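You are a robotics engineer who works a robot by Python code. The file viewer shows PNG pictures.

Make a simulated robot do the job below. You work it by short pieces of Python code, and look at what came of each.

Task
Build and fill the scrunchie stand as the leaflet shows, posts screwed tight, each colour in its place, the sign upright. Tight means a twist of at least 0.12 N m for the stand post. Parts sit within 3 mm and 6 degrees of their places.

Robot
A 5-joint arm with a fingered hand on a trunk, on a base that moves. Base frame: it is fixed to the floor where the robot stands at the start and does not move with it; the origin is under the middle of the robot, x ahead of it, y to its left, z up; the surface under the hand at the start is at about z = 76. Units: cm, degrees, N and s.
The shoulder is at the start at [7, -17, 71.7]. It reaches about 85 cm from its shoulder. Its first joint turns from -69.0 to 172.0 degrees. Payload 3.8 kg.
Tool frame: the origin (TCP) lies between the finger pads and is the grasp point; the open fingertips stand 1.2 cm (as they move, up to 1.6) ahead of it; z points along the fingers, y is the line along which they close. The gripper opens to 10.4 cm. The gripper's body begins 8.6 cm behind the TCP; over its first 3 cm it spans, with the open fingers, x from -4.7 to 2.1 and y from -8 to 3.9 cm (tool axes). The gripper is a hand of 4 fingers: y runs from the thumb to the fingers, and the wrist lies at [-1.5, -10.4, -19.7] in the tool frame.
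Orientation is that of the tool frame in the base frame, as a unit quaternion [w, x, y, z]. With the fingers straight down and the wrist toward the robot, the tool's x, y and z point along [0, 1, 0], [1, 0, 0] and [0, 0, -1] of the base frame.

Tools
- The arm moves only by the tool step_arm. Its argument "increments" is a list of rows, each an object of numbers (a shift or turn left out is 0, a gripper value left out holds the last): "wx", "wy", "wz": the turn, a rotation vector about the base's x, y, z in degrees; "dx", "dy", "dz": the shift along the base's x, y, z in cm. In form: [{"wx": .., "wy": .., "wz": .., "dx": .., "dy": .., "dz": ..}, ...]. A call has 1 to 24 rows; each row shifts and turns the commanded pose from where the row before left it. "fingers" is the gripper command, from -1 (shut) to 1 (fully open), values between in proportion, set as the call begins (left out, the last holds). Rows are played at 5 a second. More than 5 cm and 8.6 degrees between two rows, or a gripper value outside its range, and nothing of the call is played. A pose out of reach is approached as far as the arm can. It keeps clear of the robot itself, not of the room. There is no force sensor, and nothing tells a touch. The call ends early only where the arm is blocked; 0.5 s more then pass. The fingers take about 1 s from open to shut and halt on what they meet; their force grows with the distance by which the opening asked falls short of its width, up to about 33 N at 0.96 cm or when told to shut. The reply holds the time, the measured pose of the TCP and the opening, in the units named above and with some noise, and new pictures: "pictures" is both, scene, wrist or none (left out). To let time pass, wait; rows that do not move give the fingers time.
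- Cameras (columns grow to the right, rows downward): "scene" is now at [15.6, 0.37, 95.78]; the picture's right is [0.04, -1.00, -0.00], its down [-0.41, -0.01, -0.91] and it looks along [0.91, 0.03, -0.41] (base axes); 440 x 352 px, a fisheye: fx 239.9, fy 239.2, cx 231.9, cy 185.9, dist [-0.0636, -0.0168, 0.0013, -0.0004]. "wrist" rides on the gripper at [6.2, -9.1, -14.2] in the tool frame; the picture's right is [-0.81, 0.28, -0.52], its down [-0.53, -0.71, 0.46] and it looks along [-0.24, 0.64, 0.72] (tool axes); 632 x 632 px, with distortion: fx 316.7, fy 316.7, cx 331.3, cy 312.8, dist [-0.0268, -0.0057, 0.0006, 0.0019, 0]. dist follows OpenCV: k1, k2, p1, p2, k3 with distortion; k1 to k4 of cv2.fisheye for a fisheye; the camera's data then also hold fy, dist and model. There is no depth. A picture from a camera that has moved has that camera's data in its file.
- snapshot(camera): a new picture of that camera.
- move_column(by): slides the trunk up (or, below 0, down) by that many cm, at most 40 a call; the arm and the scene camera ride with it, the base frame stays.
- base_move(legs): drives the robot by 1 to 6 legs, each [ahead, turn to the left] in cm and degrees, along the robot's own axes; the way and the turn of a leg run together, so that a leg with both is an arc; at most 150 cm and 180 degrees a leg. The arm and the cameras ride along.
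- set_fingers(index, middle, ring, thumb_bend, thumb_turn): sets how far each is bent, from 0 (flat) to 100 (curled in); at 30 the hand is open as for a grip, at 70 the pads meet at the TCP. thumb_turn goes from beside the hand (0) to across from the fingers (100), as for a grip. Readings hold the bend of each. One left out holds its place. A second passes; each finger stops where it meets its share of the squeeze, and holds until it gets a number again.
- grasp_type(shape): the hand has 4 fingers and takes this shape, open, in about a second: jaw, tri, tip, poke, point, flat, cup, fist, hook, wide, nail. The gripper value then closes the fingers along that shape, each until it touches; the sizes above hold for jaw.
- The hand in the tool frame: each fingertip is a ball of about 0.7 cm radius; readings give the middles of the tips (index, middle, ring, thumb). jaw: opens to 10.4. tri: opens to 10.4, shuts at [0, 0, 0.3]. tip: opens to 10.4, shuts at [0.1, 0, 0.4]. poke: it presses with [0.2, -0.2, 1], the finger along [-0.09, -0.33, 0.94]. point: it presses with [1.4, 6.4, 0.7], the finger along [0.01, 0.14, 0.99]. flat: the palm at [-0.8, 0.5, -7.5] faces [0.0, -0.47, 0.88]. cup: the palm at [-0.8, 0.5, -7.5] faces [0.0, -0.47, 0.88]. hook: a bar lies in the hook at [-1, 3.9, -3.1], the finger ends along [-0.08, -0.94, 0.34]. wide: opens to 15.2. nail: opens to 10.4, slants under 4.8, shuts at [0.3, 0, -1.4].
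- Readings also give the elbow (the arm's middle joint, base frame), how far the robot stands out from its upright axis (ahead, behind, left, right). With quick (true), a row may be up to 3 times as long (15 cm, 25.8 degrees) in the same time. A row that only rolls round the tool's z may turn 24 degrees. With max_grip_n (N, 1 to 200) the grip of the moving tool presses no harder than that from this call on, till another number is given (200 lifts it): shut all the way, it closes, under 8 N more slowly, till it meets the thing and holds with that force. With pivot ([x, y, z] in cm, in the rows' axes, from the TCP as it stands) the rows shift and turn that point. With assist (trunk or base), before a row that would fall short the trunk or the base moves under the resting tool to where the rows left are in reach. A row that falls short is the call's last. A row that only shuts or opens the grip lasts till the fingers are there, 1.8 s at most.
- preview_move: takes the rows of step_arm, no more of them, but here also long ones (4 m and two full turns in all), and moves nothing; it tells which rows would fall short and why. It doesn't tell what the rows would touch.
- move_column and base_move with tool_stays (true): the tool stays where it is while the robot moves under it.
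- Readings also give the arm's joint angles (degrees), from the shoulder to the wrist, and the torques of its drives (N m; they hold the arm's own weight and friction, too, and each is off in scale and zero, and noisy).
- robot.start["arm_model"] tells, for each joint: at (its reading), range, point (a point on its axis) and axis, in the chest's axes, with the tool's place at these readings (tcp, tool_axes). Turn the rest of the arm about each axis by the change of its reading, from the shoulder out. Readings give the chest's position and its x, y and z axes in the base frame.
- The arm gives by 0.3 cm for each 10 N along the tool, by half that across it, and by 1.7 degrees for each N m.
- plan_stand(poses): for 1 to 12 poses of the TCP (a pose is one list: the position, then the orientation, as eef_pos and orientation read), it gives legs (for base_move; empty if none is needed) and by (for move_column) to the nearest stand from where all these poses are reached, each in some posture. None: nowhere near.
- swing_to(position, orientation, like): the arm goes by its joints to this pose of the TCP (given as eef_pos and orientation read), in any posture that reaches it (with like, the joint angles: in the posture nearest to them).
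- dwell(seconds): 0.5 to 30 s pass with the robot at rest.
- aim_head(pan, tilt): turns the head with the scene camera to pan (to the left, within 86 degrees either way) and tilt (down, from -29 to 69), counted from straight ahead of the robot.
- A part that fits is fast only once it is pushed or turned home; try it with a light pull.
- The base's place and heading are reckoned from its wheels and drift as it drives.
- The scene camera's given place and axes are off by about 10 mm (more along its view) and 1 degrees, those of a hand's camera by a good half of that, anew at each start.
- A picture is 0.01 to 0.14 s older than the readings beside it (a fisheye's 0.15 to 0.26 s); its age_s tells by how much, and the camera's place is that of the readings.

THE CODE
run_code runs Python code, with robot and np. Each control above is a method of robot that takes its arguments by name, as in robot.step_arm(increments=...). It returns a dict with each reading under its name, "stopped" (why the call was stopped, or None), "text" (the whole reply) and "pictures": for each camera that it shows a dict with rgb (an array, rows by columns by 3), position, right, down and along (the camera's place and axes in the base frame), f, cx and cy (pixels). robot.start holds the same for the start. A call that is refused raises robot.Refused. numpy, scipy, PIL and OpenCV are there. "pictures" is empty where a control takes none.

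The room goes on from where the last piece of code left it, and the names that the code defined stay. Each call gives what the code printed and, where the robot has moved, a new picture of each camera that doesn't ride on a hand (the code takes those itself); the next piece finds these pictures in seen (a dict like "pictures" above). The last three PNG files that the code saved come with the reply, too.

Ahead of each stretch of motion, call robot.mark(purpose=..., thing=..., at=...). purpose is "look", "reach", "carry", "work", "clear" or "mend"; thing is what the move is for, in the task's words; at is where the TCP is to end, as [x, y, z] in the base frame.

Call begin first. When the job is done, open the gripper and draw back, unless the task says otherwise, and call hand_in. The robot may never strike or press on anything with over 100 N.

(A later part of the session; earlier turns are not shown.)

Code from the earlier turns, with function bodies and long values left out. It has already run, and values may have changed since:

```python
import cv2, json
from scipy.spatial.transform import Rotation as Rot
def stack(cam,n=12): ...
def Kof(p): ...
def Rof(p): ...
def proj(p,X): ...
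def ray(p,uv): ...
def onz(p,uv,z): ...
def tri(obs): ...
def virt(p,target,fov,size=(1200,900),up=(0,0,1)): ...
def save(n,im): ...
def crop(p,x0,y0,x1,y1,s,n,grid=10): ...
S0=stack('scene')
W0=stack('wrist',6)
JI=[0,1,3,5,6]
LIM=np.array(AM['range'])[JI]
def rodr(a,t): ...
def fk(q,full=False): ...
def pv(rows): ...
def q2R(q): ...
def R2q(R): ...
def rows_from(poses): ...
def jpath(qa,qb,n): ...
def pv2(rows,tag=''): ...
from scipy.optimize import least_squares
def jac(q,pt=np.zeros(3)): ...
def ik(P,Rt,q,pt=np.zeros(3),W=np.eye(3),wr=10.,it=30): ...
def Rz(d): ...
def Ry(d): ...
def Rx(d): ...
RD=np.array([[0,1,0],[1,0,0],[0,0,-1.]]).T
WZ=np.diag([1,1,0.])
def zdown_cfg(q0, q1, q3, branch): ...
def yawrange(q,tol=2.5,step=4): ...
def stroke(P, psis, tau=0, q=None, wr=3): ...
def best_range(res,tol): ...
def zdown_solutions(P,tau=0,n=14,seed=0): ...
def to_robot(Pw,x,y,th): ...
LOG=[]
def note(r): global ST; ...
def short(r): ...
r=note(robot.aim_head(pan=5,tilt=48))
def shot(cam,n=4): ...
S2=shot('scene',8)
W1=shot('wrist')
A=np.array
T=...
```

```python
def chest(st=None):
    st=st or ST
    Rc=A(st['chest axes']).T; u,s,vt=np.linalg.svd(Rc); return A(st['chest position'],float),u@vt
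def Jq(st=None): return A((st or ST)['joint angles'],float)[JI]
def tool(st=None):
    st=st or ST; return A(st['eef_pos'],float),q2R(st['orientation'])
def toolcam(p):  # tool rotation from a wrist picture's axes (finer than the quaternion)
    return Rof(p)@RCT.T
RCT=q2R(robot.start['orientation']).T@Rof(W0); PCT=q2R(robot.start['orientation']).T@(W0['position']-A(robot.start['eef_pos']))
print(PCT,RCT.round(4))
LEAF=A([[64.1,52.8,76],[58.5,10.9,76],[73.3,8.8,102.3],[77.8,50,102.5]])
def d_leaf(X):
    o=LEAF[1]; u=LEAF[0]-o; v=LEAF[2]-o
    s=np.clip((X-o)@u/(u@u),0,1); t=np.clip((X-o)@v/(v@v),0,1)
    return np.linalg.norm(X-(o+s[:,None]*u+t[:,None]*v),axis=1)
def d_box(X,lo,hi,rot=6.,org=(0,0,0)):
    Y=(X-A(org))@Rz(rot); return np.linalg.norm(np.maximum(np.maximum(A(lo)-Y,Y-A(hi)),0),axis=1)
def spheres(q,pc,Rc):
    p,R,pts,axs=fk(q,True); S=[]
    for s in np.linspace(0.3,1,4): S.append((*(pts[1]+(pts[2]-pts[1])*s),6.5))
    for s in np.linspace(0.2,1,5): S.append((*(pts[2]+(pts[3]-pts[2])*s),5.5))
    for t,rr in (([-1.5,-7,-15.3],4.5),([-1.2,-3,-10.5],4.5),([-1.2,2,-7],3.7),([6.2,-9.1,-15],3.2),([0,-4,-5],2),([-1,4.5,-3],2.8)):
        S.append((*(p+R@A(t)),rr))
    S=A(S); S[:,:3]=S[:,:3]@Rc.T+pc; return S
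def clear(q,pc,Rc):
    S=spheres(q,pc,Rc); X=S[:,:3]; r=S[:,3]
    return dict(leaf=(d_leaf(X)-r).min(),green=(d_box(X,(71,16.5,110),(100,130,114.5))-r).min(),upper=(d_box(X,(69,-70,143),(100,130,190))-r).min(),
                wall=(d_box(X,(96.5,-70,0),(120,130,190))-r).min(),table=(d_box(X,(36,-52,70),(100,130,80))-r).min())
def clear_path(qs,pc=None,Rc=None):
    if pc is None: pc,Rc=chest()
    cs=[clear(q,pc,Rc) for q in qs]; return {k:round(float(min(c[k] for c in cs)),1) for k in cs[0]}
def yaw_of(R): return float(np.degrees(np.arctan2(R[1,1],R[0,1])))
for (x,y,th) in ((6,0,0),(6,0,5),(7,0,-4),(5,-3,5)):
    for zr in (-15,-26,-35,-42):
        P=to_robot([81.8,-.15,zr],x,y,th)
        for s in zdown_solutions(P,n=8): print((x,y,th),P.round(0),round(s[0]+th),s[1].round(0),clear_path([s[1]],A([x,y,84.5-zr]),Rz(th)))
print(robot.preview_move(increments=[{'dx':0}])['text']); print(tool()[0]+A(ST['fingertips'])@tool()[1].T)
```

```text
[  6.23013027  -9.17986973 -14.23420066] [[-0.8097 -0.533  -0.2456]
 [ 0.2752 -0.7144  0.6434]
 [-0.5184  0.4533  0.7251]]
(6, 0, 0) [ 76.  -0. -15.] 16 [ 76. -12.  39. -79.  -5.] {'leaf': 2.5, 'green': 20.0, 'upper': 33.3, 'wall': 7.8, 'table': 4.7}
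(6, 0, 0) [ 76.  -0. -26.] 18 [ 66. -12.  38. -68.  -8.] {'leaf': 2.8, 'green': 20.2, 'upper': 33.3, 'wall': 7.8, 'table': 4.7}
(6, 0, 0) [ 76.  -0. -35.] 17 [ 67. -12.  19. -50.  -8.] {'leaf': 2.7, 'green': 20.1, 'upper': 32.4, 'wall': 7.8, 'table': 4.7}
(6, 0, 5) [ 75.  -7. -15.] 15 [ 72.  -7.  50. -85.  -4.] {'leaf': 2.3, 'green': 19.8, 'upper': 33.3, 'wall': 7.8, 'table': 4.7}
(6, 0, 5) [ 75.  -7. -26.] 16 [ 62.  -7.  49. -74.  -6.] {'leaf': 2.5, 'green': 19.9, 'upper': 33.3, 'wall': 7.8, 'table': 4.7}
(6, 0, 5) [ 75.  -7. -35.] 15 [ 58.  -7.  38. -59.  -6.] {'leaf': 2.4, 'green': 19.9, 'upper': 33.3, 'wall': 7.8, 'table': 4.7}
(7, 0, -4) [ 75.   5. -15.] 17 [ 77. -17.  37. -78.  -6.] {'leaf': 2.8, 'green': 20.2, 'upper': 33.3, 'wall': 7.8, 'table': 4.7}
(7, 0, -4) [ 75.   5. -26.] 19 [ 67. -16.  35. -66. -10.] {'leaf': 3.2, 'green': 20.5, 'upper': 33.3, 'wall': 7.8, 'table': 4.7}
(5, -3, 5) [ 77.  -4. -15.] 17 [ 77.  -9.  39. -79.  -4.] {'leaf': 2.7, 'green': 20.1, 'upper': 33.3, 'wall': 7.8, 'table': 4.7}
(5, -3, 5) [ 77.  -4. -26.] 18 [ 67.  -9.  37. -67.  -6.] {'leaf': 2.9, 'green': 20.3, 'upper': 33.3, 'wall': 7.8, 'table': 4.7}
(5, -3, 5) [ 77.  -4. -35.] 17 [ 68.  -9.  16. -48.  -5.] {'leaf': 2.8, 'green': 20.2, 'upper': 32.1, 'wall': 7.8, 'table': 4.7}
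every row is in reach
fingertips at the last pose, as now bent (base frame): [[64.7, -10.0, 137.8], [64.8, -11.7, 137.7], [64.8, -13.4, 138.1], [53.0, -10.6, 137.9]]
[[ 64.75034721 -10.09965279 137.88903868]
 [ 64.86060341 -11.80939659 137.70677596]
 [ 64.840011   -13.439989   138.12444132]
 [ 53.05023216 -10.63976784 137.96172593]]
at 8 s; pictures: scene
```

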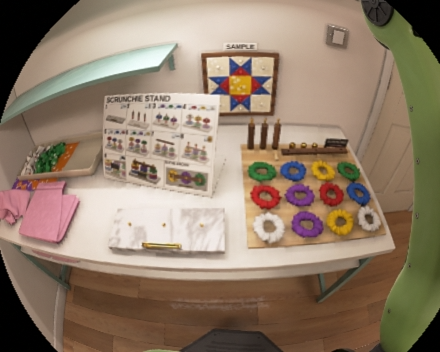

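```python
from scipy.interpolate import CubicSpline, PchipInterpolator
CMD=[A([58.94-0.01,-10.63-0.06,98.15-71.65]),RD.copy()]   # commanded pose, chest frame
def rv(R): return Rot.from_matrix(R).as_rotvec()
def Rv(v): return Rot.from_rotvec(v).as_matrix()
def timed(poses,vmax=4.0,wmax=7.0,nmin=2,ramp=2.0):
    # resample a dense pose list into rows with soft start and end
    c=[0]
    for (p0,Ra),(p1,Rb) in zip(poses[:-1],poses[1:]):
        c.append(c[-1]+max(np.linalg.norm(p1-p0)/vmax,np.degrees(np.linalg.norm(rv(Rb@Ra.T)))/wmax,1e-6))
    c=A(c); n=max(nmin,int(np.ceil(c[-1]+ramp-1)))
    w=np.minimum(1,np.minimum(np.arange(n)+0.5,n-np.arange(n)-0.5)/max(ramp*0.75,1e-3))
    while (w/w.sum()*c[-1]).max()>1.1:
        n+=1; w=np.minimum(1,np.minimum(np.arange(n)+0.5,n-np.arange(n)-0.5)/max(ramp*0.75,1e-3))
    s=np.r_[0,np.cumsum(w)]/w.sum()*c[-1]; out=[]
    for x in s:
        i=min(np.searchsorted(c,x,side='right')-1,len(c)-2); f=min(1,(x-c[i])/(c[i+1]-c[i]))
        (p0,Ra),(p1,Rb)=poses[i],poses[i+1]
        out.append((p0+f*(p1-p0),Rv(f*rv(Rb@Ra.T))@Ra))
    return out
def blend_start(poses):
    dp=CMD[0]-poses[0][0]; dr=rv(CMD[1]@poses[0][1].T); n=len(poses)-1
    return [(p+dp*(1-i/n),Rv(dr*(1-i/n))@R) for i,(p,R) in enumerate(poses)]
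def to_rows(poses):
    pc,Rc=chest(); th=np.degrees(np.arctan2(Rc[1,0],Rc[0,0])); Rc=Rz(th)
    return rows_from([(Rc@p,Rc@R) for p,R in poses])
def play(poses,check=True,**kw):
    rows=to_rows(poses)
    if check:
        t=robot.preview_move(increments=rows[:24])['text'].split('\n')[0]
        if 'every row' not in t: print('PREVIEW:',t); return None
    k=int(np.ceil(len(rows)/24)); idx=np.array_split(np.arange(len(rows)),k)
    for ii in idx:
        r=note(robot.step_arm(increments=[rows[i] for i in ii],**kw))
        CMD[0],CMD[1]=poses[ii[-1]+1][0].copy(),poses[ii[-1]+1][1].copy()
        if r['stopped'] or 'short' in r['text']: print('!!',r['text']); break
    return r
def jdense(way,n=80):
    way=A(way,float)
    if len(way)==2: return [way[0]+(way[1]-way[0])*s for s in np.linspace(0,1,n)]
    d=np.r_[0,np.cumsum(np.linalg.norm(np.diff(way,axis=0),axis=1))]
    return list(PchipInterpolator(d/d[-1],way)(np.linspace(0,1,n)))
def plan_j(way,**kw):
    qs=jdense([Jq()]+list(way)); return qs,timed(blend_start([fk(q) for q in qs]),**kw)
def meas_chest(st=None):
    pc,Rc=chest(st); p,R=tool(st); return Rc.T@(p-pc),Rc.T@R
def report():
    p,R=meas_chest(); pf,Rf=fk(Jq())
    print('meas-cmd',(p-CMD[0]).round(2),np.degrees(rv(R@CMD[1].T)).round(1),'meas-fk',(p-pf).round(2),np.degrees(rv(R@Rf.T)).round(1),'yaw',round(yaw_of(tool()[1]),1),'z axis',tool()[1][:,2].round(3))
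sol=zdown_solutions([76.3,-9.0,-15],n=8); print(sol)
qs,poses=plan_j([sol[0][1]]); print(len(poses),clear_path(qs))
robot.mark(purpose='reach',thing='stand post',at=[82.3,-9,85])
r=play(poses); short(r); report()
W2=shot('wrist'); crop(W2,0,0,632,632,2,'b.png',20)
```

```text
[(np.float64(7.162870478107835), array([ 73.14376045,  -5.34235264,  46.94762116, -83.18723062,
        -2.56142107]))]
14 {'leaf': 14.1, 'green': 24.7, 'upper': 2.0, 'wall': 14.3, 'table': 17.0}
t 10.9 stopped None pos [76.13, -9.0, 96.64] q [0.0, 0.662, 0.749, 0.001] gap 10.38 bend [30.0, 30.0, 30.0, 30.0, 97.0] 
  J [ 72.5  -5.4  48.3 -83.8  -2.5] T [19.41 -0.38  6.83  0.63  0.17] robot [0.3, 0.39, -0.2] chest [-0.04, 0.03, 111.82] [1.0, 0.0, 0.0]
meas-cmd [-0.13 -0.03 -0.18] [ 0.1 -0.1 -0.1] meas-fk [ 0.07 -0.08 -0.15] [-0.   0.  -0.1] yaw 7.1 z axis [ 0.001  0.001 -1.   ]
at 11 s; pictures: scene, b.png
```

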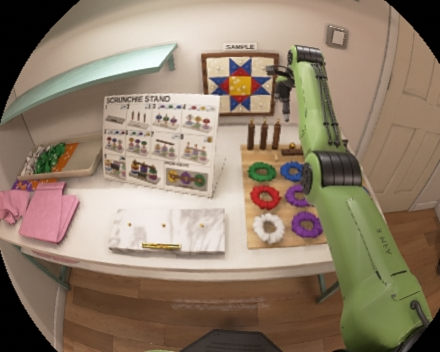

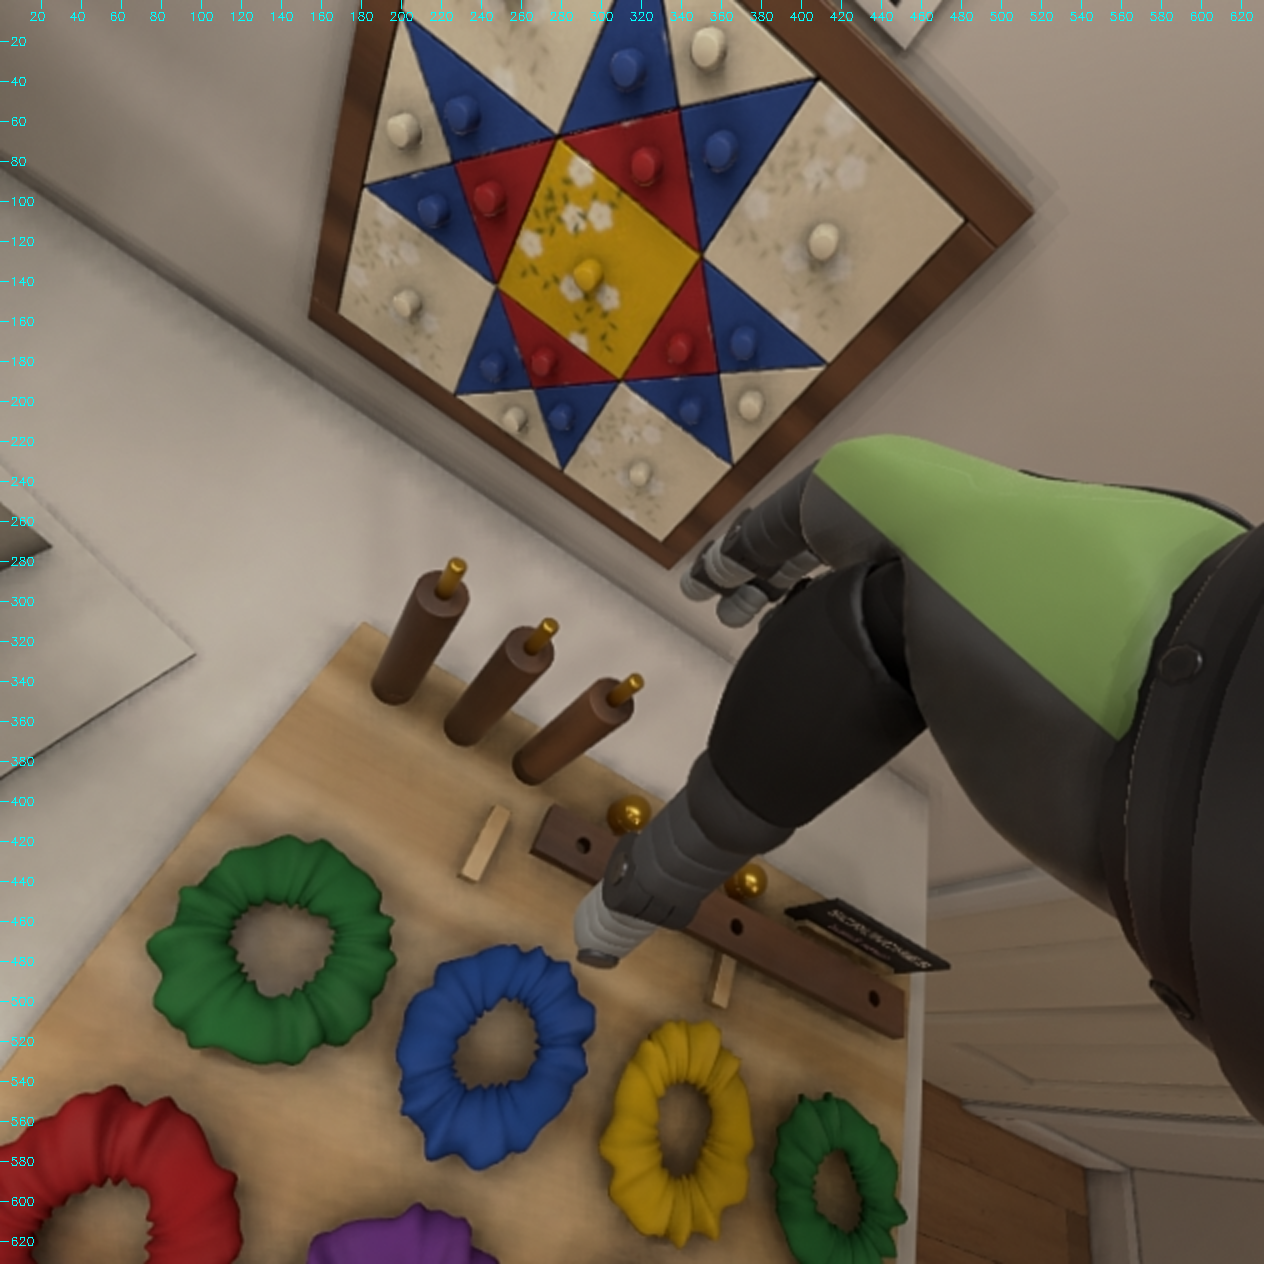

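```python
for i in range(3):
    p=robot.snapshot(camera='wrist')['pictures']['wrist']; print(p['position'],p['along'])
for W in (W0,W1,W2):
    p,R=tool(W['st']); Rt=toolcam(W); print((Rt.T@(W['position']-p)).round(2),np.degrees(rv(Rt@R.T)).round(2))
HAND=np.zeros((632,632),np.uint8)
cv2.fillPoly(HAND,[A([[400,210],[632,235],[632,600],[540,480],[465,400],[400,430],[350,475],[300,492],[280,475],[280,420],[335,370],[330,280]])],255)
sift=cv2.SIFT_create(contrastThreshold=0.015)
def feats(p):
    if 'kp' not in p:
        g=cv2.cvtColor(p['rgb'],cv2.COLOR_RGB2GRAY); g=cv2.resize(g,None,fx=2,fy=2,interpolation=cv2.INTER_CUBIC)
        k,d=sift.detectAndCompute(g,cv2.resize(255-HAND,None,fx=2,fy=2))
        p['kp']=(A([x.pt for x in k])+0.5-0.25)/2-0.5; p['de']=d
    return p['kp'],p['de']
def match(pa,pb,tol=0.012,ratio=0.8):
    ka,da=feats(pa); kb,db=feats(pb); ra,rb=ray(pa,ka),ray(pb,kb); t=pb['position']-pa['position']; t/=np.linalg.norm(t)
    n=np.cross(ra,t); n/=np.linalg.norm(n,axis=1,keepdims=True); E=np.abs(n@rb.T)
    D=np.sqrt(np.maximum((da**2).sum(1)[:,None]+(db**2).sum(1)[None]-2*da@db.T,0)); D[E>tol*2]=1e4
    out=[]
    for i in range(len(ka)):
        j=np.argsort(D[i])[:2]
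        if D[i,j[0]]<230 and D[i,j[0]]<ratio*D[i,j[1]] and np.argmin(D[:,j[0]])==i and E[i,j[0]]<tol: out.append((*ka[i],*kb[j[0]]))
    return np.unique(A(out).round(3),axis=0)
MS=[(a,b,match(a,b)) for a,b in ((W0,W1),(W0,W2),(W1,W2))]; print([len(m[2]) for m in MS])
CAL=np.zeros(6)  # wrist camera correction: rotation (deg, tool axes), shift (cm, tool axes)
def cal(p,c=None):
    c=CAL if c is None else c
    if p['model']=='fisheye': return p
    Rt=toolcam(p); Rn=Rt@Rv(np.radians(c[:3]))@RCT; q=dict(p)
    q['right'],q['down'],q['along']=Rn.T; q['position']=p['position']+Rt@c[3:6]; return q
def epi(c,MS):
    r=[]
    for a,b,m in MS:
        a,b=cal(a,c),cal(b,c); ra,rb=ray(a,m[:,:2]),ray(b,m[:,2:]); t=b['position']-a['position']; t=t/np.linalg.norm(t)
        na=np.cross(ra,t); nb=np.cross(rb,t)
        r.append(316*(na*rb).sum(1)/np.sqrt((na**2).sum(1)+(nb**2).sum(1)))
    return np.concatenate(r)
s=least_squares(lambda x:epi(np.r_[x,0,0,0],MS),np.zeros(3),loss='cauchy',f_scale=0.3)
print(s.x,np.median(np.abs(epi(np.zeros(6),MS))),np.median(np.abs(epi(np.r_[s.x,0,0,0],MS))),np.sqrt(np.diag(np.linalg.inv(s.jac.T@s.jac)))*0.3)
CAL[:3]=s.x
im=W2['rgb'].copy(); c=crop(im,270,250,420,500,5,'a.png')
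p,R=tool(); R=toolcam(W2)
for t in ST['fingertips']:
    X=p+R@A(t); u=proj(cal(W2),X)[0]; d=np.linalg.norm(X-W2['position']); print(u,316*0.7/d)
    cv2.circle(c,(int((u[0]-270+.5)*5),int((u[1]-250+.5)*5)),int(5*316*0.7/d),(255,0,0),1)
save('a.png',c)
```

```text
[ 66.23  -4.03 110.89] [ 0.6711 -0.1614 -0.7236]
[ 66.23  -4.03 110.89] [ 0.6711 -0.1614 -0.7236]
[ 66.23  -4.03 110.89] [ 0.6711 -0.1614 -0.7236]
[  6.23  -9.18 -14.23] [-0.  0.  0.]
[  6.3   -9.07 -14.16] [0.03 0.04 0.02]
[  6.21  -9.16 -14.26] [ 0.15 -0.11  0.04]
[259, 331, 131]
[ 0.09663417 -0.37171734 -0.30494973] 0.5118921395342898 0.23921429745848288 [0.01611319 0.0162636  0.02207375]
[347.95377501 296.4146643 ] 10.243839306595836
[366.25687465 310.10293739] 9.922123807711104
[387.84911795 320.16256764] 9.787118814768025
[294.29973921 479.57465167] 13.806769823964078
at 11 s; pictures: a.png
```

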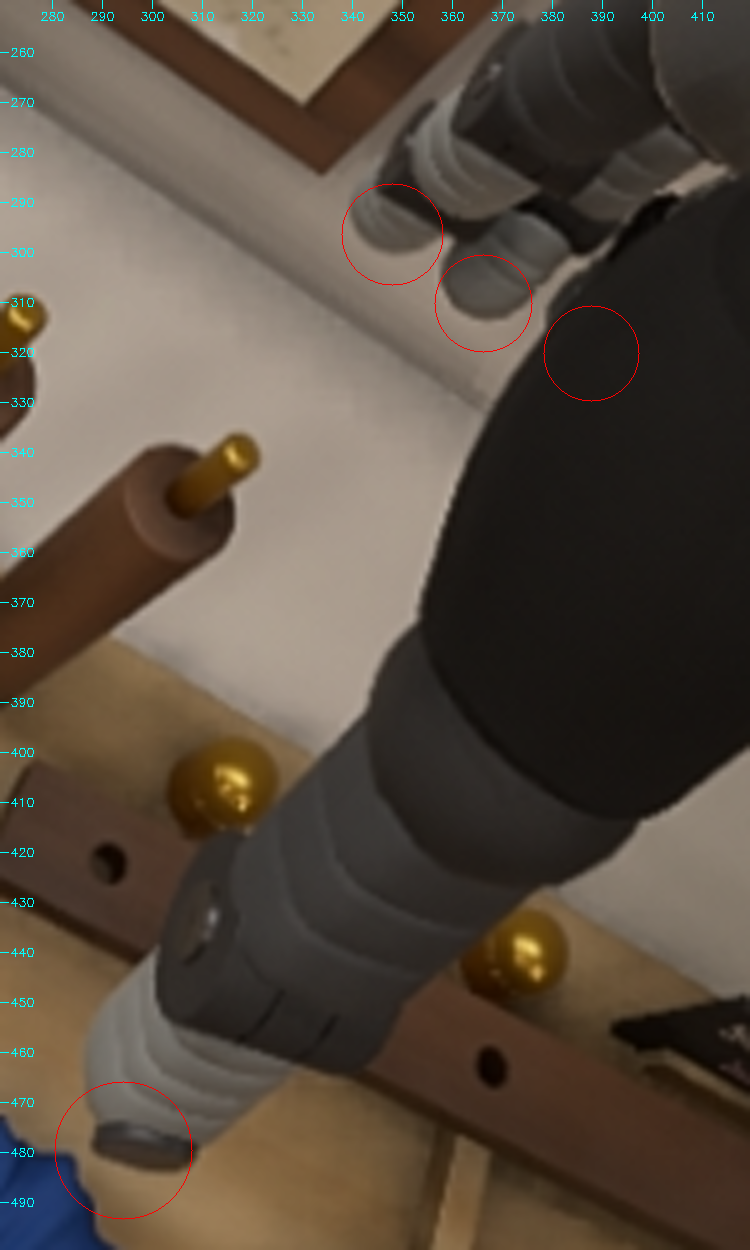

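```python
TIPS=[(A([0.58,5.81,0.25]),A([348.3,291.3])),(A([-1.13,5.92,0.43]),A([367,305.])),(A([0.04,-5.89,0.16]),A([300.5,469.]))]
def toolview(c=None):
    c=CAL if c is None else c
    q=dict(W0); Rn=Rv(np.radians(c[:3]))@RCT; q['right'],q['down'],q['along']=Rn.T; q['position']=A([6.24,-9.14,-14.22])+c[3:6]; return q
def tipres(c): return np.concatenate([proj(toolview(c),X)[0]-u for X,u in TIPS])
s=least_squares(lambda x:np.r_[tipres(np.r_[CAL[:3],x])/1.5,x/0.4],np.zeros(3)); print(s.x,tipres(np.r_[CAL[:3],s.x]).round(1))
CAL[3:]=s.x
crop(W2,170,270,330,400,8,'a.png'); crop(W2,220,380,490,530,5,'b.png')
```

```text
[-0.01331045 -0.50175411 -0.02226672] [ 1.8  0.4  1.1  0.3 -1.9 -0.2]
at 11 s; pictures: a.png, b.png
```

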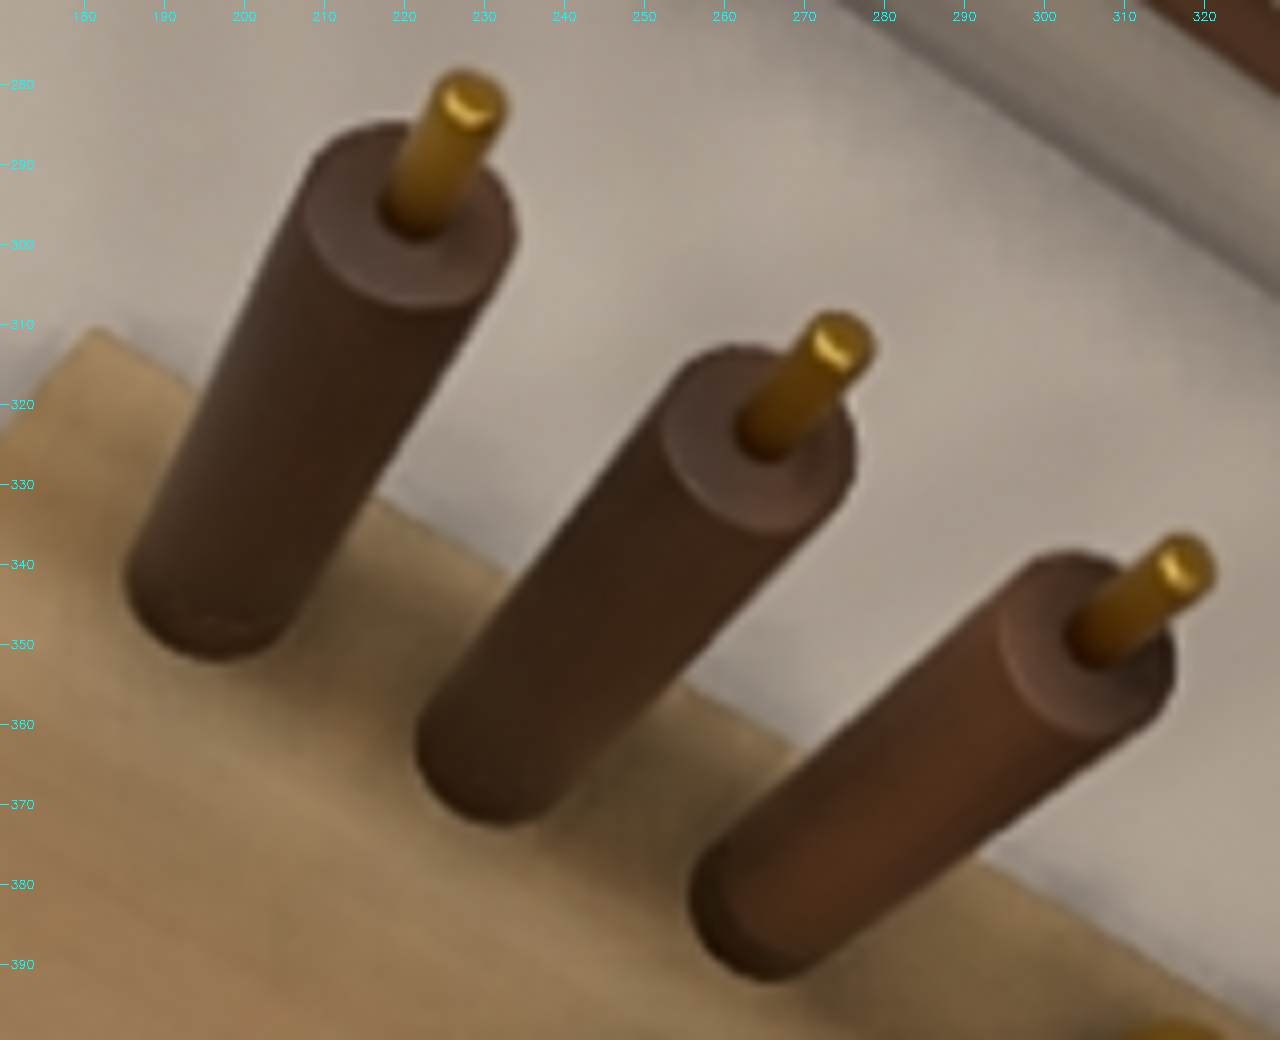

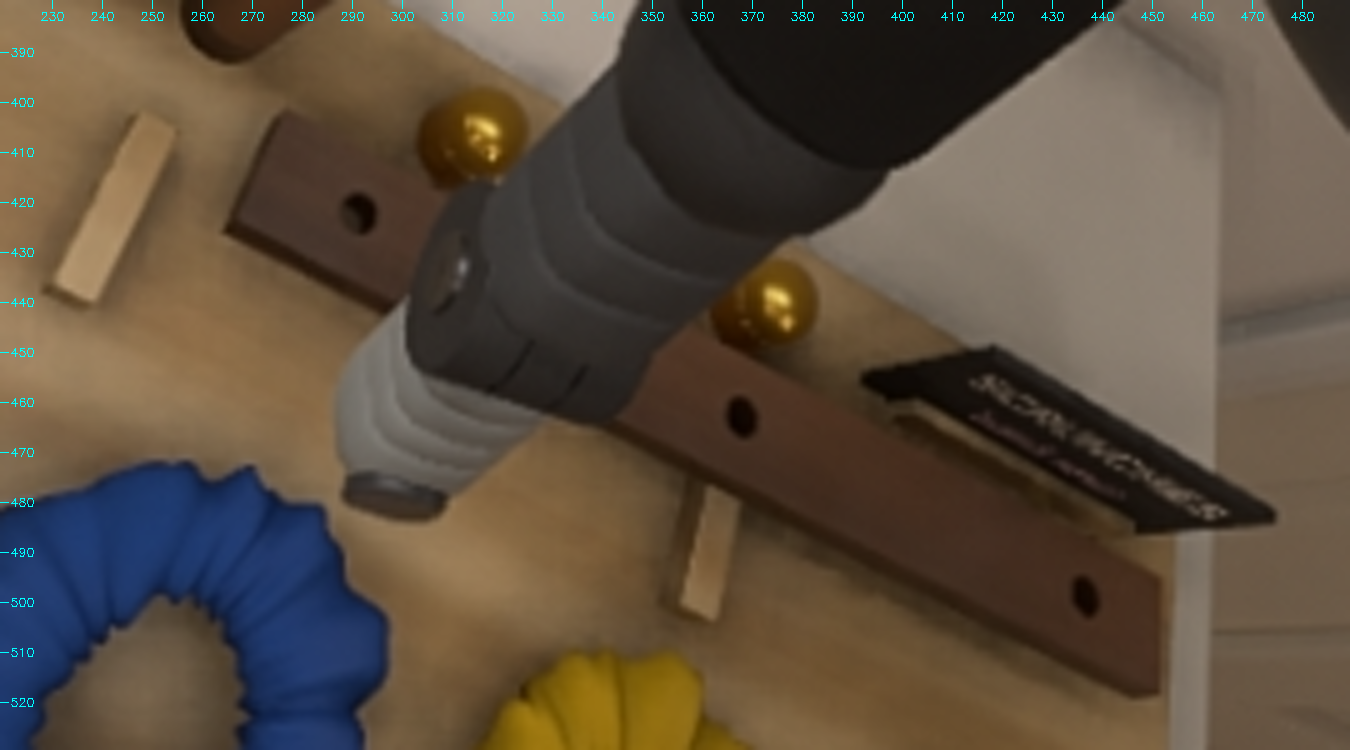

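```python
def T3(name,*obs):
    X,e=tri([(cal(p),A(u,float)) for p,u in obs]); print(name,X.round(2),[x.tolist() for x in e]); return X
PIN=[T3('pin1',(W0,(274.7,186.8)),(W1,(199.5,329.7)),(W2,(228.2,282))),T3('pin2',(W0,(307.8,208)),(W1,(219.7,339)),(W2,(274.5,312.3))),T3('pin3',(W0,(338.2,228.2)),(W1,(239.3,347.8)),(W2,(317.3,340.3)))]
SH=[T3('sh1',(W0,(267.6,200.4)),(W1,(197,333.6)),(W2,(220.8,296.2))),T3('sh2',(W0,(299.2,220.8)),(W1,(217,343)),(W2,(264.3,324))),T3('sh3',(W0,(329.3,239.5)),(W1,(236,351.5)),(W2,(305.3,350)))]
T3('bot1',(W0,(241.3,250.5)),(W1,(188,351)),(W2,(195.7,342.5)));T3('bot3',(W0,(295.2,280.5)),(W1,(223.3,366.7)),(W2,(264.8,382.5)))
T3('boardBL',(W0,(225.8,229)),(W1,(179.8,337)),(W2,(181.3,310.2)))
T3('hole1',(W0,(318.3,305.6)),(W1,(237,383)),(W2,(291.2,422.3)));T3('hole2',(W1,(276.2,399.3)),(W2,(367.8,463)));T3('hole3',(W1,(313.2,414)),(W2,(436.5,498.7)))
T3('barFLtop',(W0,(300,305.5)),(W1,(225.3,384.7)),(W2,(265,424)));T3('barBLtop',(W0,(305.3,292.3)),(W1,(229.7,375.3)),(W2,(276,401.5)))
T3('rest1',(W0,(279.5,312.5)),(W1,(210.6,391.5)),(W2,(235,438)))
T3('knob1',(W0,(334,296.5)),(W1,(249,376)),(W2,(315.5,406)));T3('knob3',(W1,(280.5,389.5)),(W2,(374.5,439.5)))
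T3('signTL',(W1,(301,391)),(W2,(418.5,449)))
T3('G1',(W0,(222,330)),(W1,(173,407)),(W2,(140,471)))
for i,(u1,u2) in enumerate((((207.3,293),(234.2,299.5)),((252,321),(276.5,327)))): print(np.linalg.norm(np.diff(onz(cal(W2),[u1,u2],SH[i][2]),axis=0)))
```

```text
pin1 [81.29 -0.26 89.17] [[0.3, 0.1], [0.1, -0.2], [-0.8, 0.3]]
pin2 [81.75 -4.71 89.23] [[0.3, 0.1], [0.0, -0.1], [-0.5, 0.2]]
pin3 [82.36 -9.16 89.1 ] [[0.3, 0.2], [-0.1, -0.1], [-0.2, 0.0]]
sh1 [81.35 -0.24 86.87] [[-0.0, 0.1], [0.3, 0.1], [-0.7, -0.5]]
sh2 [81.81 -4.72 86.86] [[0.2, 0.0], [0.0, -0.1], [-0.3, 0.1]]
sh3 [82.3  -9.16 86.91] [[-0.0, -0.0], [0.0, 0.0], [-0.0, -0.0]]
bot1 [81.23 -0.28 76.81] [[-0.2, -0.0], [0.3, 0.3], [-0.2, -0.6]]
bot3 [82.1  -9.13 77.03] [[-0.2, -0.2], [0.1, 0.0], [-0.0, 0.1]]
boardBL [83.43  3.31 76.42] [[0.2, 0.0], [-0.2, -0.1], [0.1, 0.1]]
hole1 [ 79.83 -13.88  77.79] [[0.1, -0.1], [0.0, 0.3], [-0.2, -0.5]]
hole2 [ 80.77 -24.2   78.64] [[0.0, -0.1], [-0.1, 0.1]]
hole3 [ 81.9  -34.63  79.26] [[0.0, -0.1], [-0.1, 0.2]]
barFLtop [ 78.23 -11.57  77.35] [[0.5, 0.4], [-0.5, 0.1], [0.5, -0.7]]
barBLtop [ 80.86 -11.35  77.43] [[0.3, 0.3], [-0.3, -0.3], [0.2, 0.3]]
rest1 [75.26 -9.5  77.31] [[1.0, 0.5], [-0.1, 0.0], [-1.1, -0.7]]
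knob1 [ 82.88 -15.53  78.13] [[0.1, 0.1], [0.0, -0.4], [-0.3, 0.7]]
knob3 [ 83.78 -24.24  78.43] [[0.1, -0.4], [-0.2, 0.8]]
signTL [ 84.63 -28.49  81.54] [[0.0, -0.1], [-0.0, 0.2]]
G1 [68.75 -4.3  76.72] [[0.2, 0.2], [-0.3, -0.2], [0.3, 0.4]]
2.307345624875492
2.3182192925050025
at 11 s; pictures: none, as the robot has not moved
```

```python
r=note(robot.base_move(legs=[[6,0]])); short(r)
r=note(robot.grasp_type(shape='tri')); short(r); print(r['fingertips']); report()
W3=shot('wrist'); S3=shot('scene')
def mark(p,pts,box,s,n,grid=10,rad=None):
    x0,y0,x1,y1=box; c=crop(p,x0,y0,x1,y1,s,n,grid)
    for X in pts:
        u=proj(cal(p),X)[0]; cv2.drawMarker(c,(int((u[0]-x0+.5)*s),int((u[1]-y0+.5)*s)),(255,0,0),cv2.MARKER_CROSS,10,1)
    save(n,c)
mark(W3,PIN+SH,(150,270,400,500),5,'a.png'); crop(S3,230,30,350,160,8,'b.png')
```

```text
t 12.5 stopped None pos [82.3, -9.03, 96.75] q [0.0, 0.662, 0.749, 0.0] gap 10.38 bend [30.0, 30.0, 30.0, 30.0, 97.0] 
  J [ 72.6  -5.4  48.  -83.7  -2.4] T [19.62 -1.11  6.87  0.55  0.2 ] robot [6.09, -0.24, -0.2] chest [6.05, 0.08, 111.72] [1.0, 0.0, -0.0002]
t 13.4 stopped None pos [82.3, -9.03, 96.76] q [0.0, 0.662, 0.749, 0.0] gap 10.21 bend [31.0, 30.0, 92.0, 30.0, 97.0] 
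  J [ 72.6  -5.4  48.  -83.7  -2.4] T [19.65 -0.63  6.83  0.55  0.19] robot [6.09, -0.24, -0.2] chest [6.05, 0.07, 111.72] [1.0, 0.0001, -0.0001]
[[0.86, 5.82, 0.25], [-0.95, 5.88, 0.47], [-2.45, -0.67, -5.02], [0.04, -5.89, 0.16]]
meas-cmd [-0.05 -0.11  0.05] [-0.  -0.  -0.1] meas-fk [ 0.13 -0.17  0.13] [-0.2 -0.  -0. ] yaw 7.1 z axis [ 0.  0. -1.]
at 13 s; pictures: scene, a.png, b.png
```

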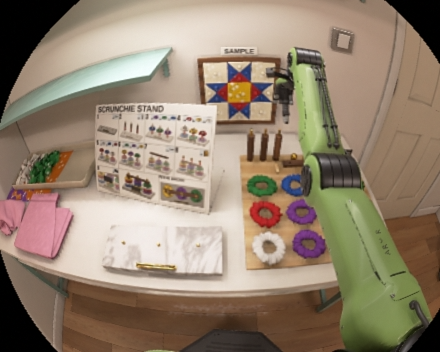

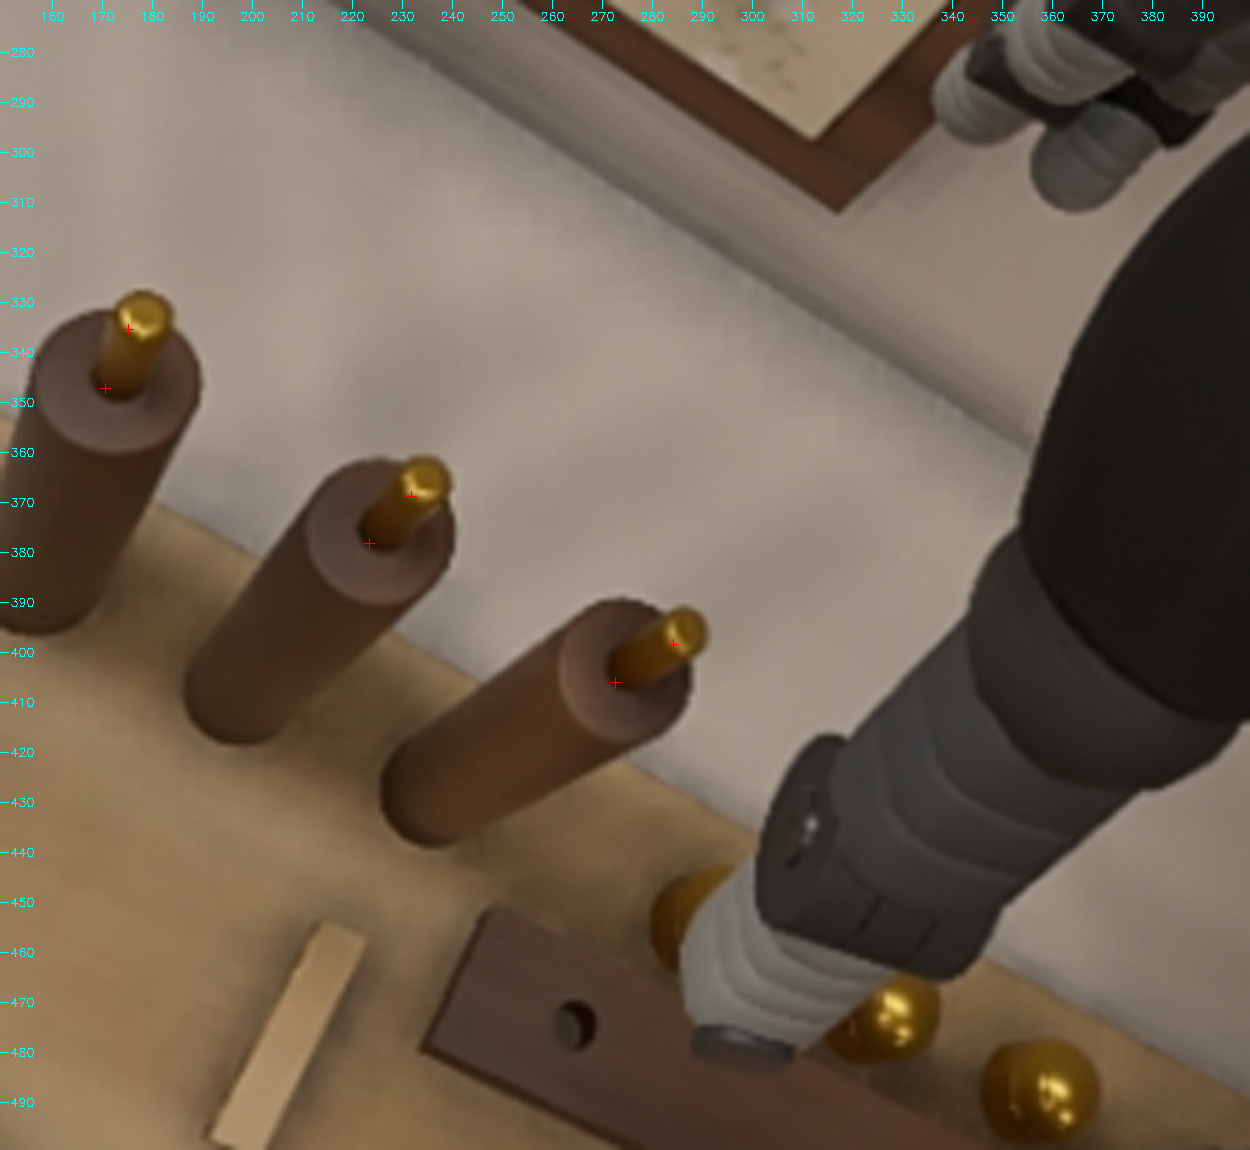

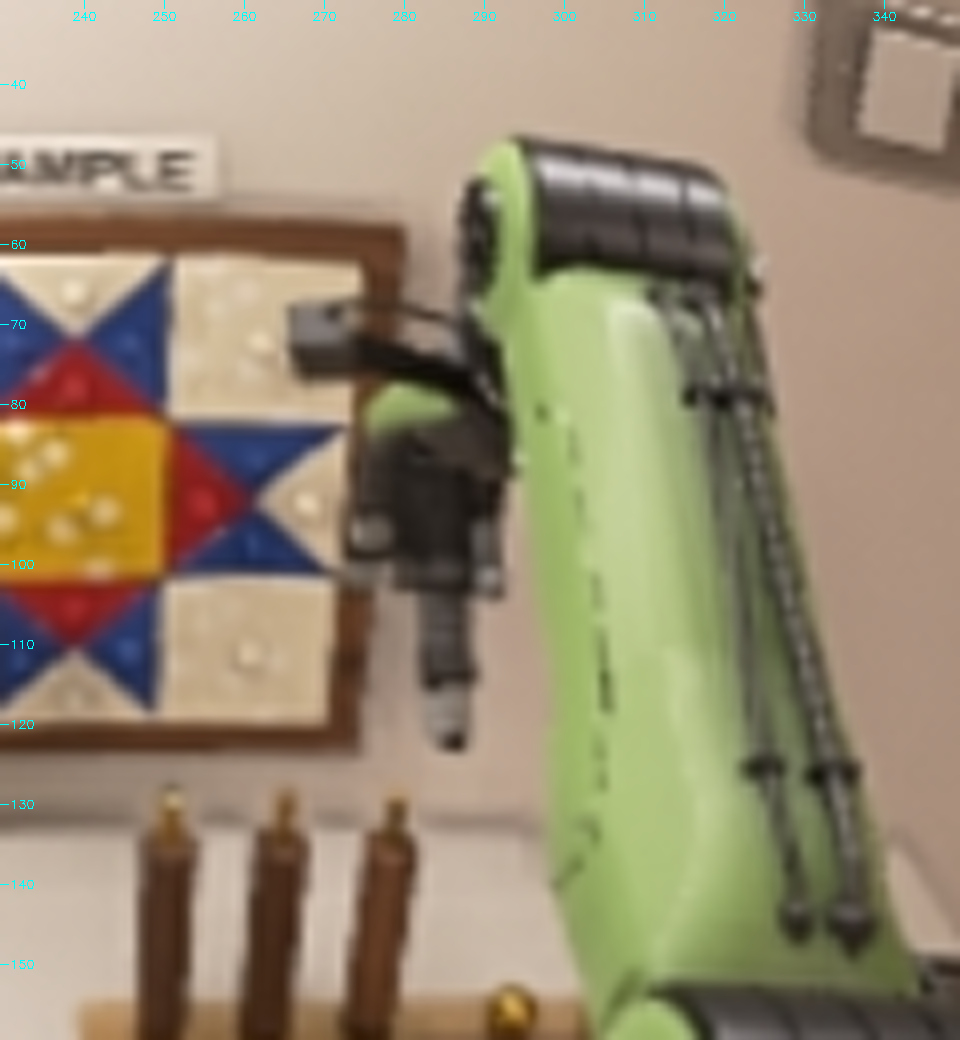

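```python
def ik_up(P,q,b=A([0,0,1.]),pt=np.zeros(3),it=40,wr=30.,dirn=A([0,0,-1.])):
    # tool axis b along dirn (chest frame), yaw free
    q=np.array(q,float)
    for k in range(it):
        p,R,Jv,Jw,_=jac(q,pt); v=R@b; Pm=np.eye(3)-np.outer(v,v)
        e=np.r_[P-p,wr*np.cross(v,dirn)]; J=np.vstack([Jv,wr*Pm@Jw])
        dq=np.degrees(np.linalg.solve(J.T@J+1e-2*np.eye(5),J.T@e)); m=np.abs(dq).max()
        if m>10: dq*=10/m
        q=np.clip(q+dq,LIM[:,0]+1,LIM[:,1]-1)
        if m<1e-3: break
    p,R,_,_,_=jac(q,pt)
    return q,np.linalg.norm(P-p),np.degrees(np.arccos(np.clip((R@b)@dirn,-1,1)))
def w2c(Pw):
    pc,Rc=chest(); return Rc.T@(A(Pw,float)-pc)
def plan_line(Pws,n=12,b=A([0,0,1.]),**kw):
    pts=[CMD[0]]+[w2c(P) for P in Pws]; q=Jq(); qs=[]; worst=[0,0]
    for a,c in zip(pts[:-1],pts[1:]):
        for s in np.linspace(0,1,n+1)[(1 if qs else 0):]:
            q,ep,er=ik_up(a+(c-a)*s,q,b); qs.append(q); worst=[max(worst[0],ep),max(worst[1],er)]
    if worst[0]>0.05 or worst[1]>0.3: print('IK worst',np.round(worst,2))
    return qs,timed(blend_start([fk(q) for q in qs]),**kw)
P3=onz(cal(W3),[274.8,403.4],86.9)[0]; print(P3,onz(cal(W3),[286.5,395.6],89.17))
qs,poses=plan_line([[P3[0],P3[1],84.3]],vmax=2.5); print(len(poses),clear_path(qs),qs[-1].round(1))
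r=play(poses,fingers=0.0); short(r); report(); print(r['fingertips'])
W4=shot('wrist'); p,R=tool()
mark(W4,[P3,P3+[0,0,2.3],P3-[0,0,10.4]],(150,250,420,520),4,'a.png')
```

```text
[82.58334354 -9.20908636 86.9       ] [[82.61815466 -9.19007086 89.17      ]]
7 {'leaf': 9.8, 'green': 24.8, 'upper': 21.1, 'wall': 8.0, 'table': 4.5} [ 62.7  -4.9  43.7 -69.5  -3.7]
t 15.1 stopped None pos [82.31, -9.3, 84.44] q [-0.001, 0.662, 0.749, 0.001] gap 5.15 bend [50.0, 50.0, 95.0, 50.0, 100.0] 
  J [ 61.9  -4.9  45.3 -70.4  -3.5] T [18.89 -0.94  7.5   0.45  0.22] robot [6.09, -0.24, -0.2] chest [6.04, 0.06, 111.72] [1.0, 0.0, 0.0]
meas-cmd [-0.27 -0.08  0.13] [ 0.2  0.  -0.3] meas-fk [ 0.01 -0.04  0.16] [-0.  -0.1 -0.1] yaw 7.1 z axis [-0.     0.003 -1.   ]
[[0.84, 3.3, 0.48], [-0.84, 3.35, 0.24], [-2.43, -0.67, -5.53], [-0.02, -3.3, 0.29]]
at 15 s; pictures: scene, a.png
```

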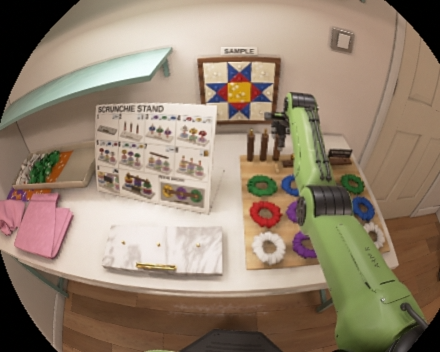

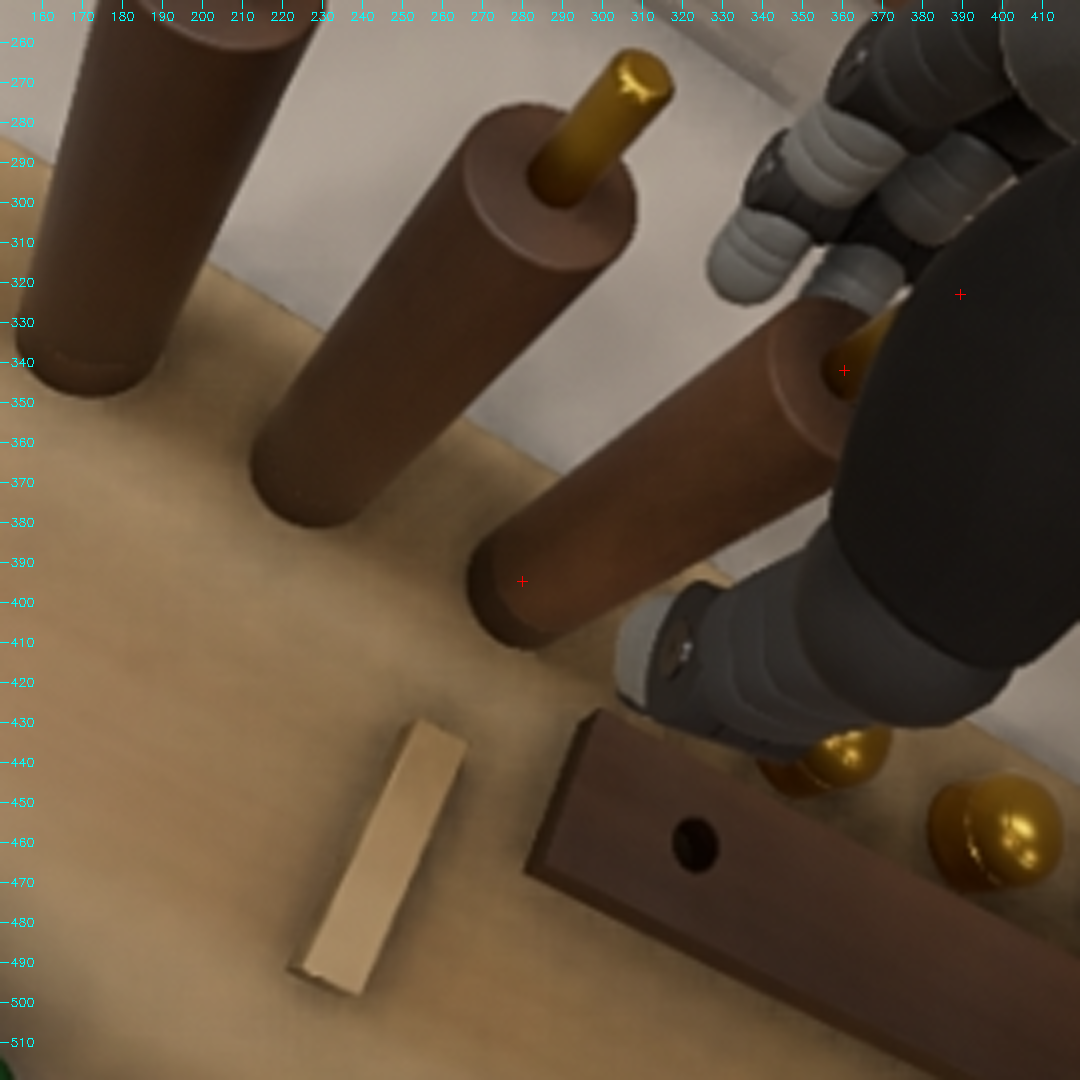

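```python
def nudge(d,n=1,**kw):
    pc,Rc=chest(); d=Rc.T@A(d,float)
    return play([(CMD[0]+d*i/n,CMD[1].copy()) for i in range(n+1)],**kw)
def grip(f,force=None,n=1):
    kw={} if force is None else dict(max_grip_n=force)
    return note(robot.step_arm(increments=[{'dx':0}]*n,fingers=f,**kw))
r=nudge([0.18,0.08,0],n=1,fingers=-1,max_grip_n=18); short(r)
if r['finger_gap']>2.6: r=grip(-1); short(r)
print(r['fingertips']); report()
W5=shot('wrist'); mark(W5,[P3,P3+[0,0,2.3],P3-[0,0,10.4]],(230,280,420,450),6,'a.png')
```

```text
t 15.7 stopped None pos [82.62, -9.32, 84.25] q [-0.001, 0.662, 0.749, 0.001] gap 4.3 bend [55.0, 54.0, 95.0, 53.0, 100.0] 
  J [ 62.6  -5.   44.  -69.6  -3.4] T [19.09 -1.55  7.56  0.44  0.19] robot [6.09, -0.24, -0.2] chest [6.05, 0.07, 111.71] [1.0, 0.0001, -0.0001]
t 16.4 stopped None pos [82.6, -9.31, 84.24] q [-0.001, 0.662, 0.749, 0.001] gap 2.15 bend [63.0, 61.0, 95.0, 61.0, 100.0] 
  J [ 62.5  -5.   44.  -69.7  -3.4] T [19.24 -0.93  7.03  0.5   0.21] robot [6.09, -0.24, -0.2] chest [6.05, 0.07, 111.72] [1.0, 0.0001, -0.0001]
[[0.71, 1.56, 0.36], [-0.88, 1.91, 0.36], [-2.43, -0.67, -5.53], [-0.05, -2.01, 0.26]]
meas-cmd [-0.16 -0.18 -0.06] [ 0.2  0.  -0.3] meas-fk [ 0.1  -0.23 -0.02] [-0.1 -0.1 -0.1] yaw 7.1 z axis [-0.     0.003 -1.   ]
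at 16 s; pictures: scene, a.png
```

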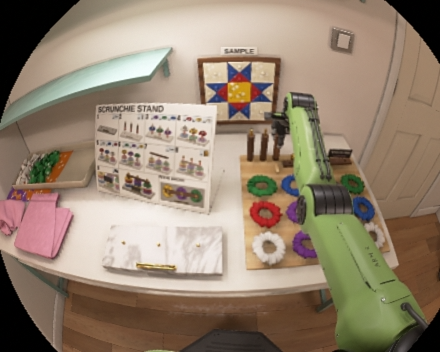

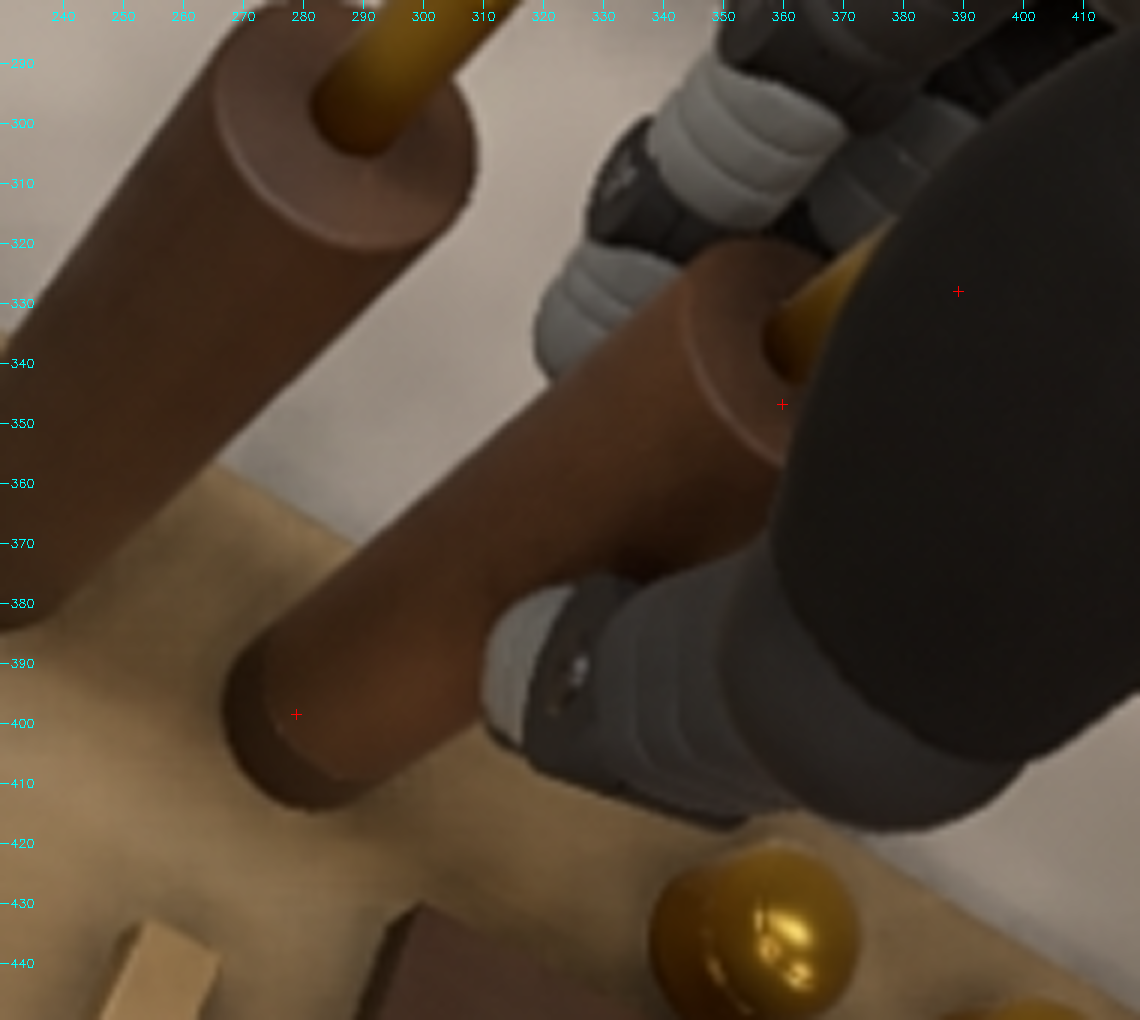

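```python
TV=toolview()
c=crop(W5,230,280,420,450,6,'a.png')
def P2(u,x0=230,y0=280,s=6): return (int((u[0]-x0+.5)*s),int((u[1]-y0+.5)*s))
for t in ST['fingertips']:
    u=proj(TV,t)[0]; d=np.linalg.norm(A(t)-TV['position']); cv2.circle(c,P2(u),int(6*316*0.7/d),(255,0,0),1)
for z in (-2.6,0.3,7.7):
    for a in np.linspace(0,6.28,60): cv2.circle(c,P2(proj(TV,[1.16*np.cos(a),1.16*np.sin(a),z])[0]),1,(0,255,0),-1)
save('a.png',c)
def onplane_tool(uv,z):
    d=ray(TV,uv); t=(z-TV['position'][2])/d[:,2]; return TV['position']+d*t[:,None]
print(onplane_tool([363,337],-2.6),onplane_tool([281,399],7.7))
p,R=tool(); print(R.T@(P3-p))
```

```text
[[ 0.15186834  0.52737978 -2.6       ]] [[-0.04228465 -0.10657193  7.7       ]]
[ 0.10970726 -0.00366991 -2.65970146]
at 16 s; pictures: a.png
```

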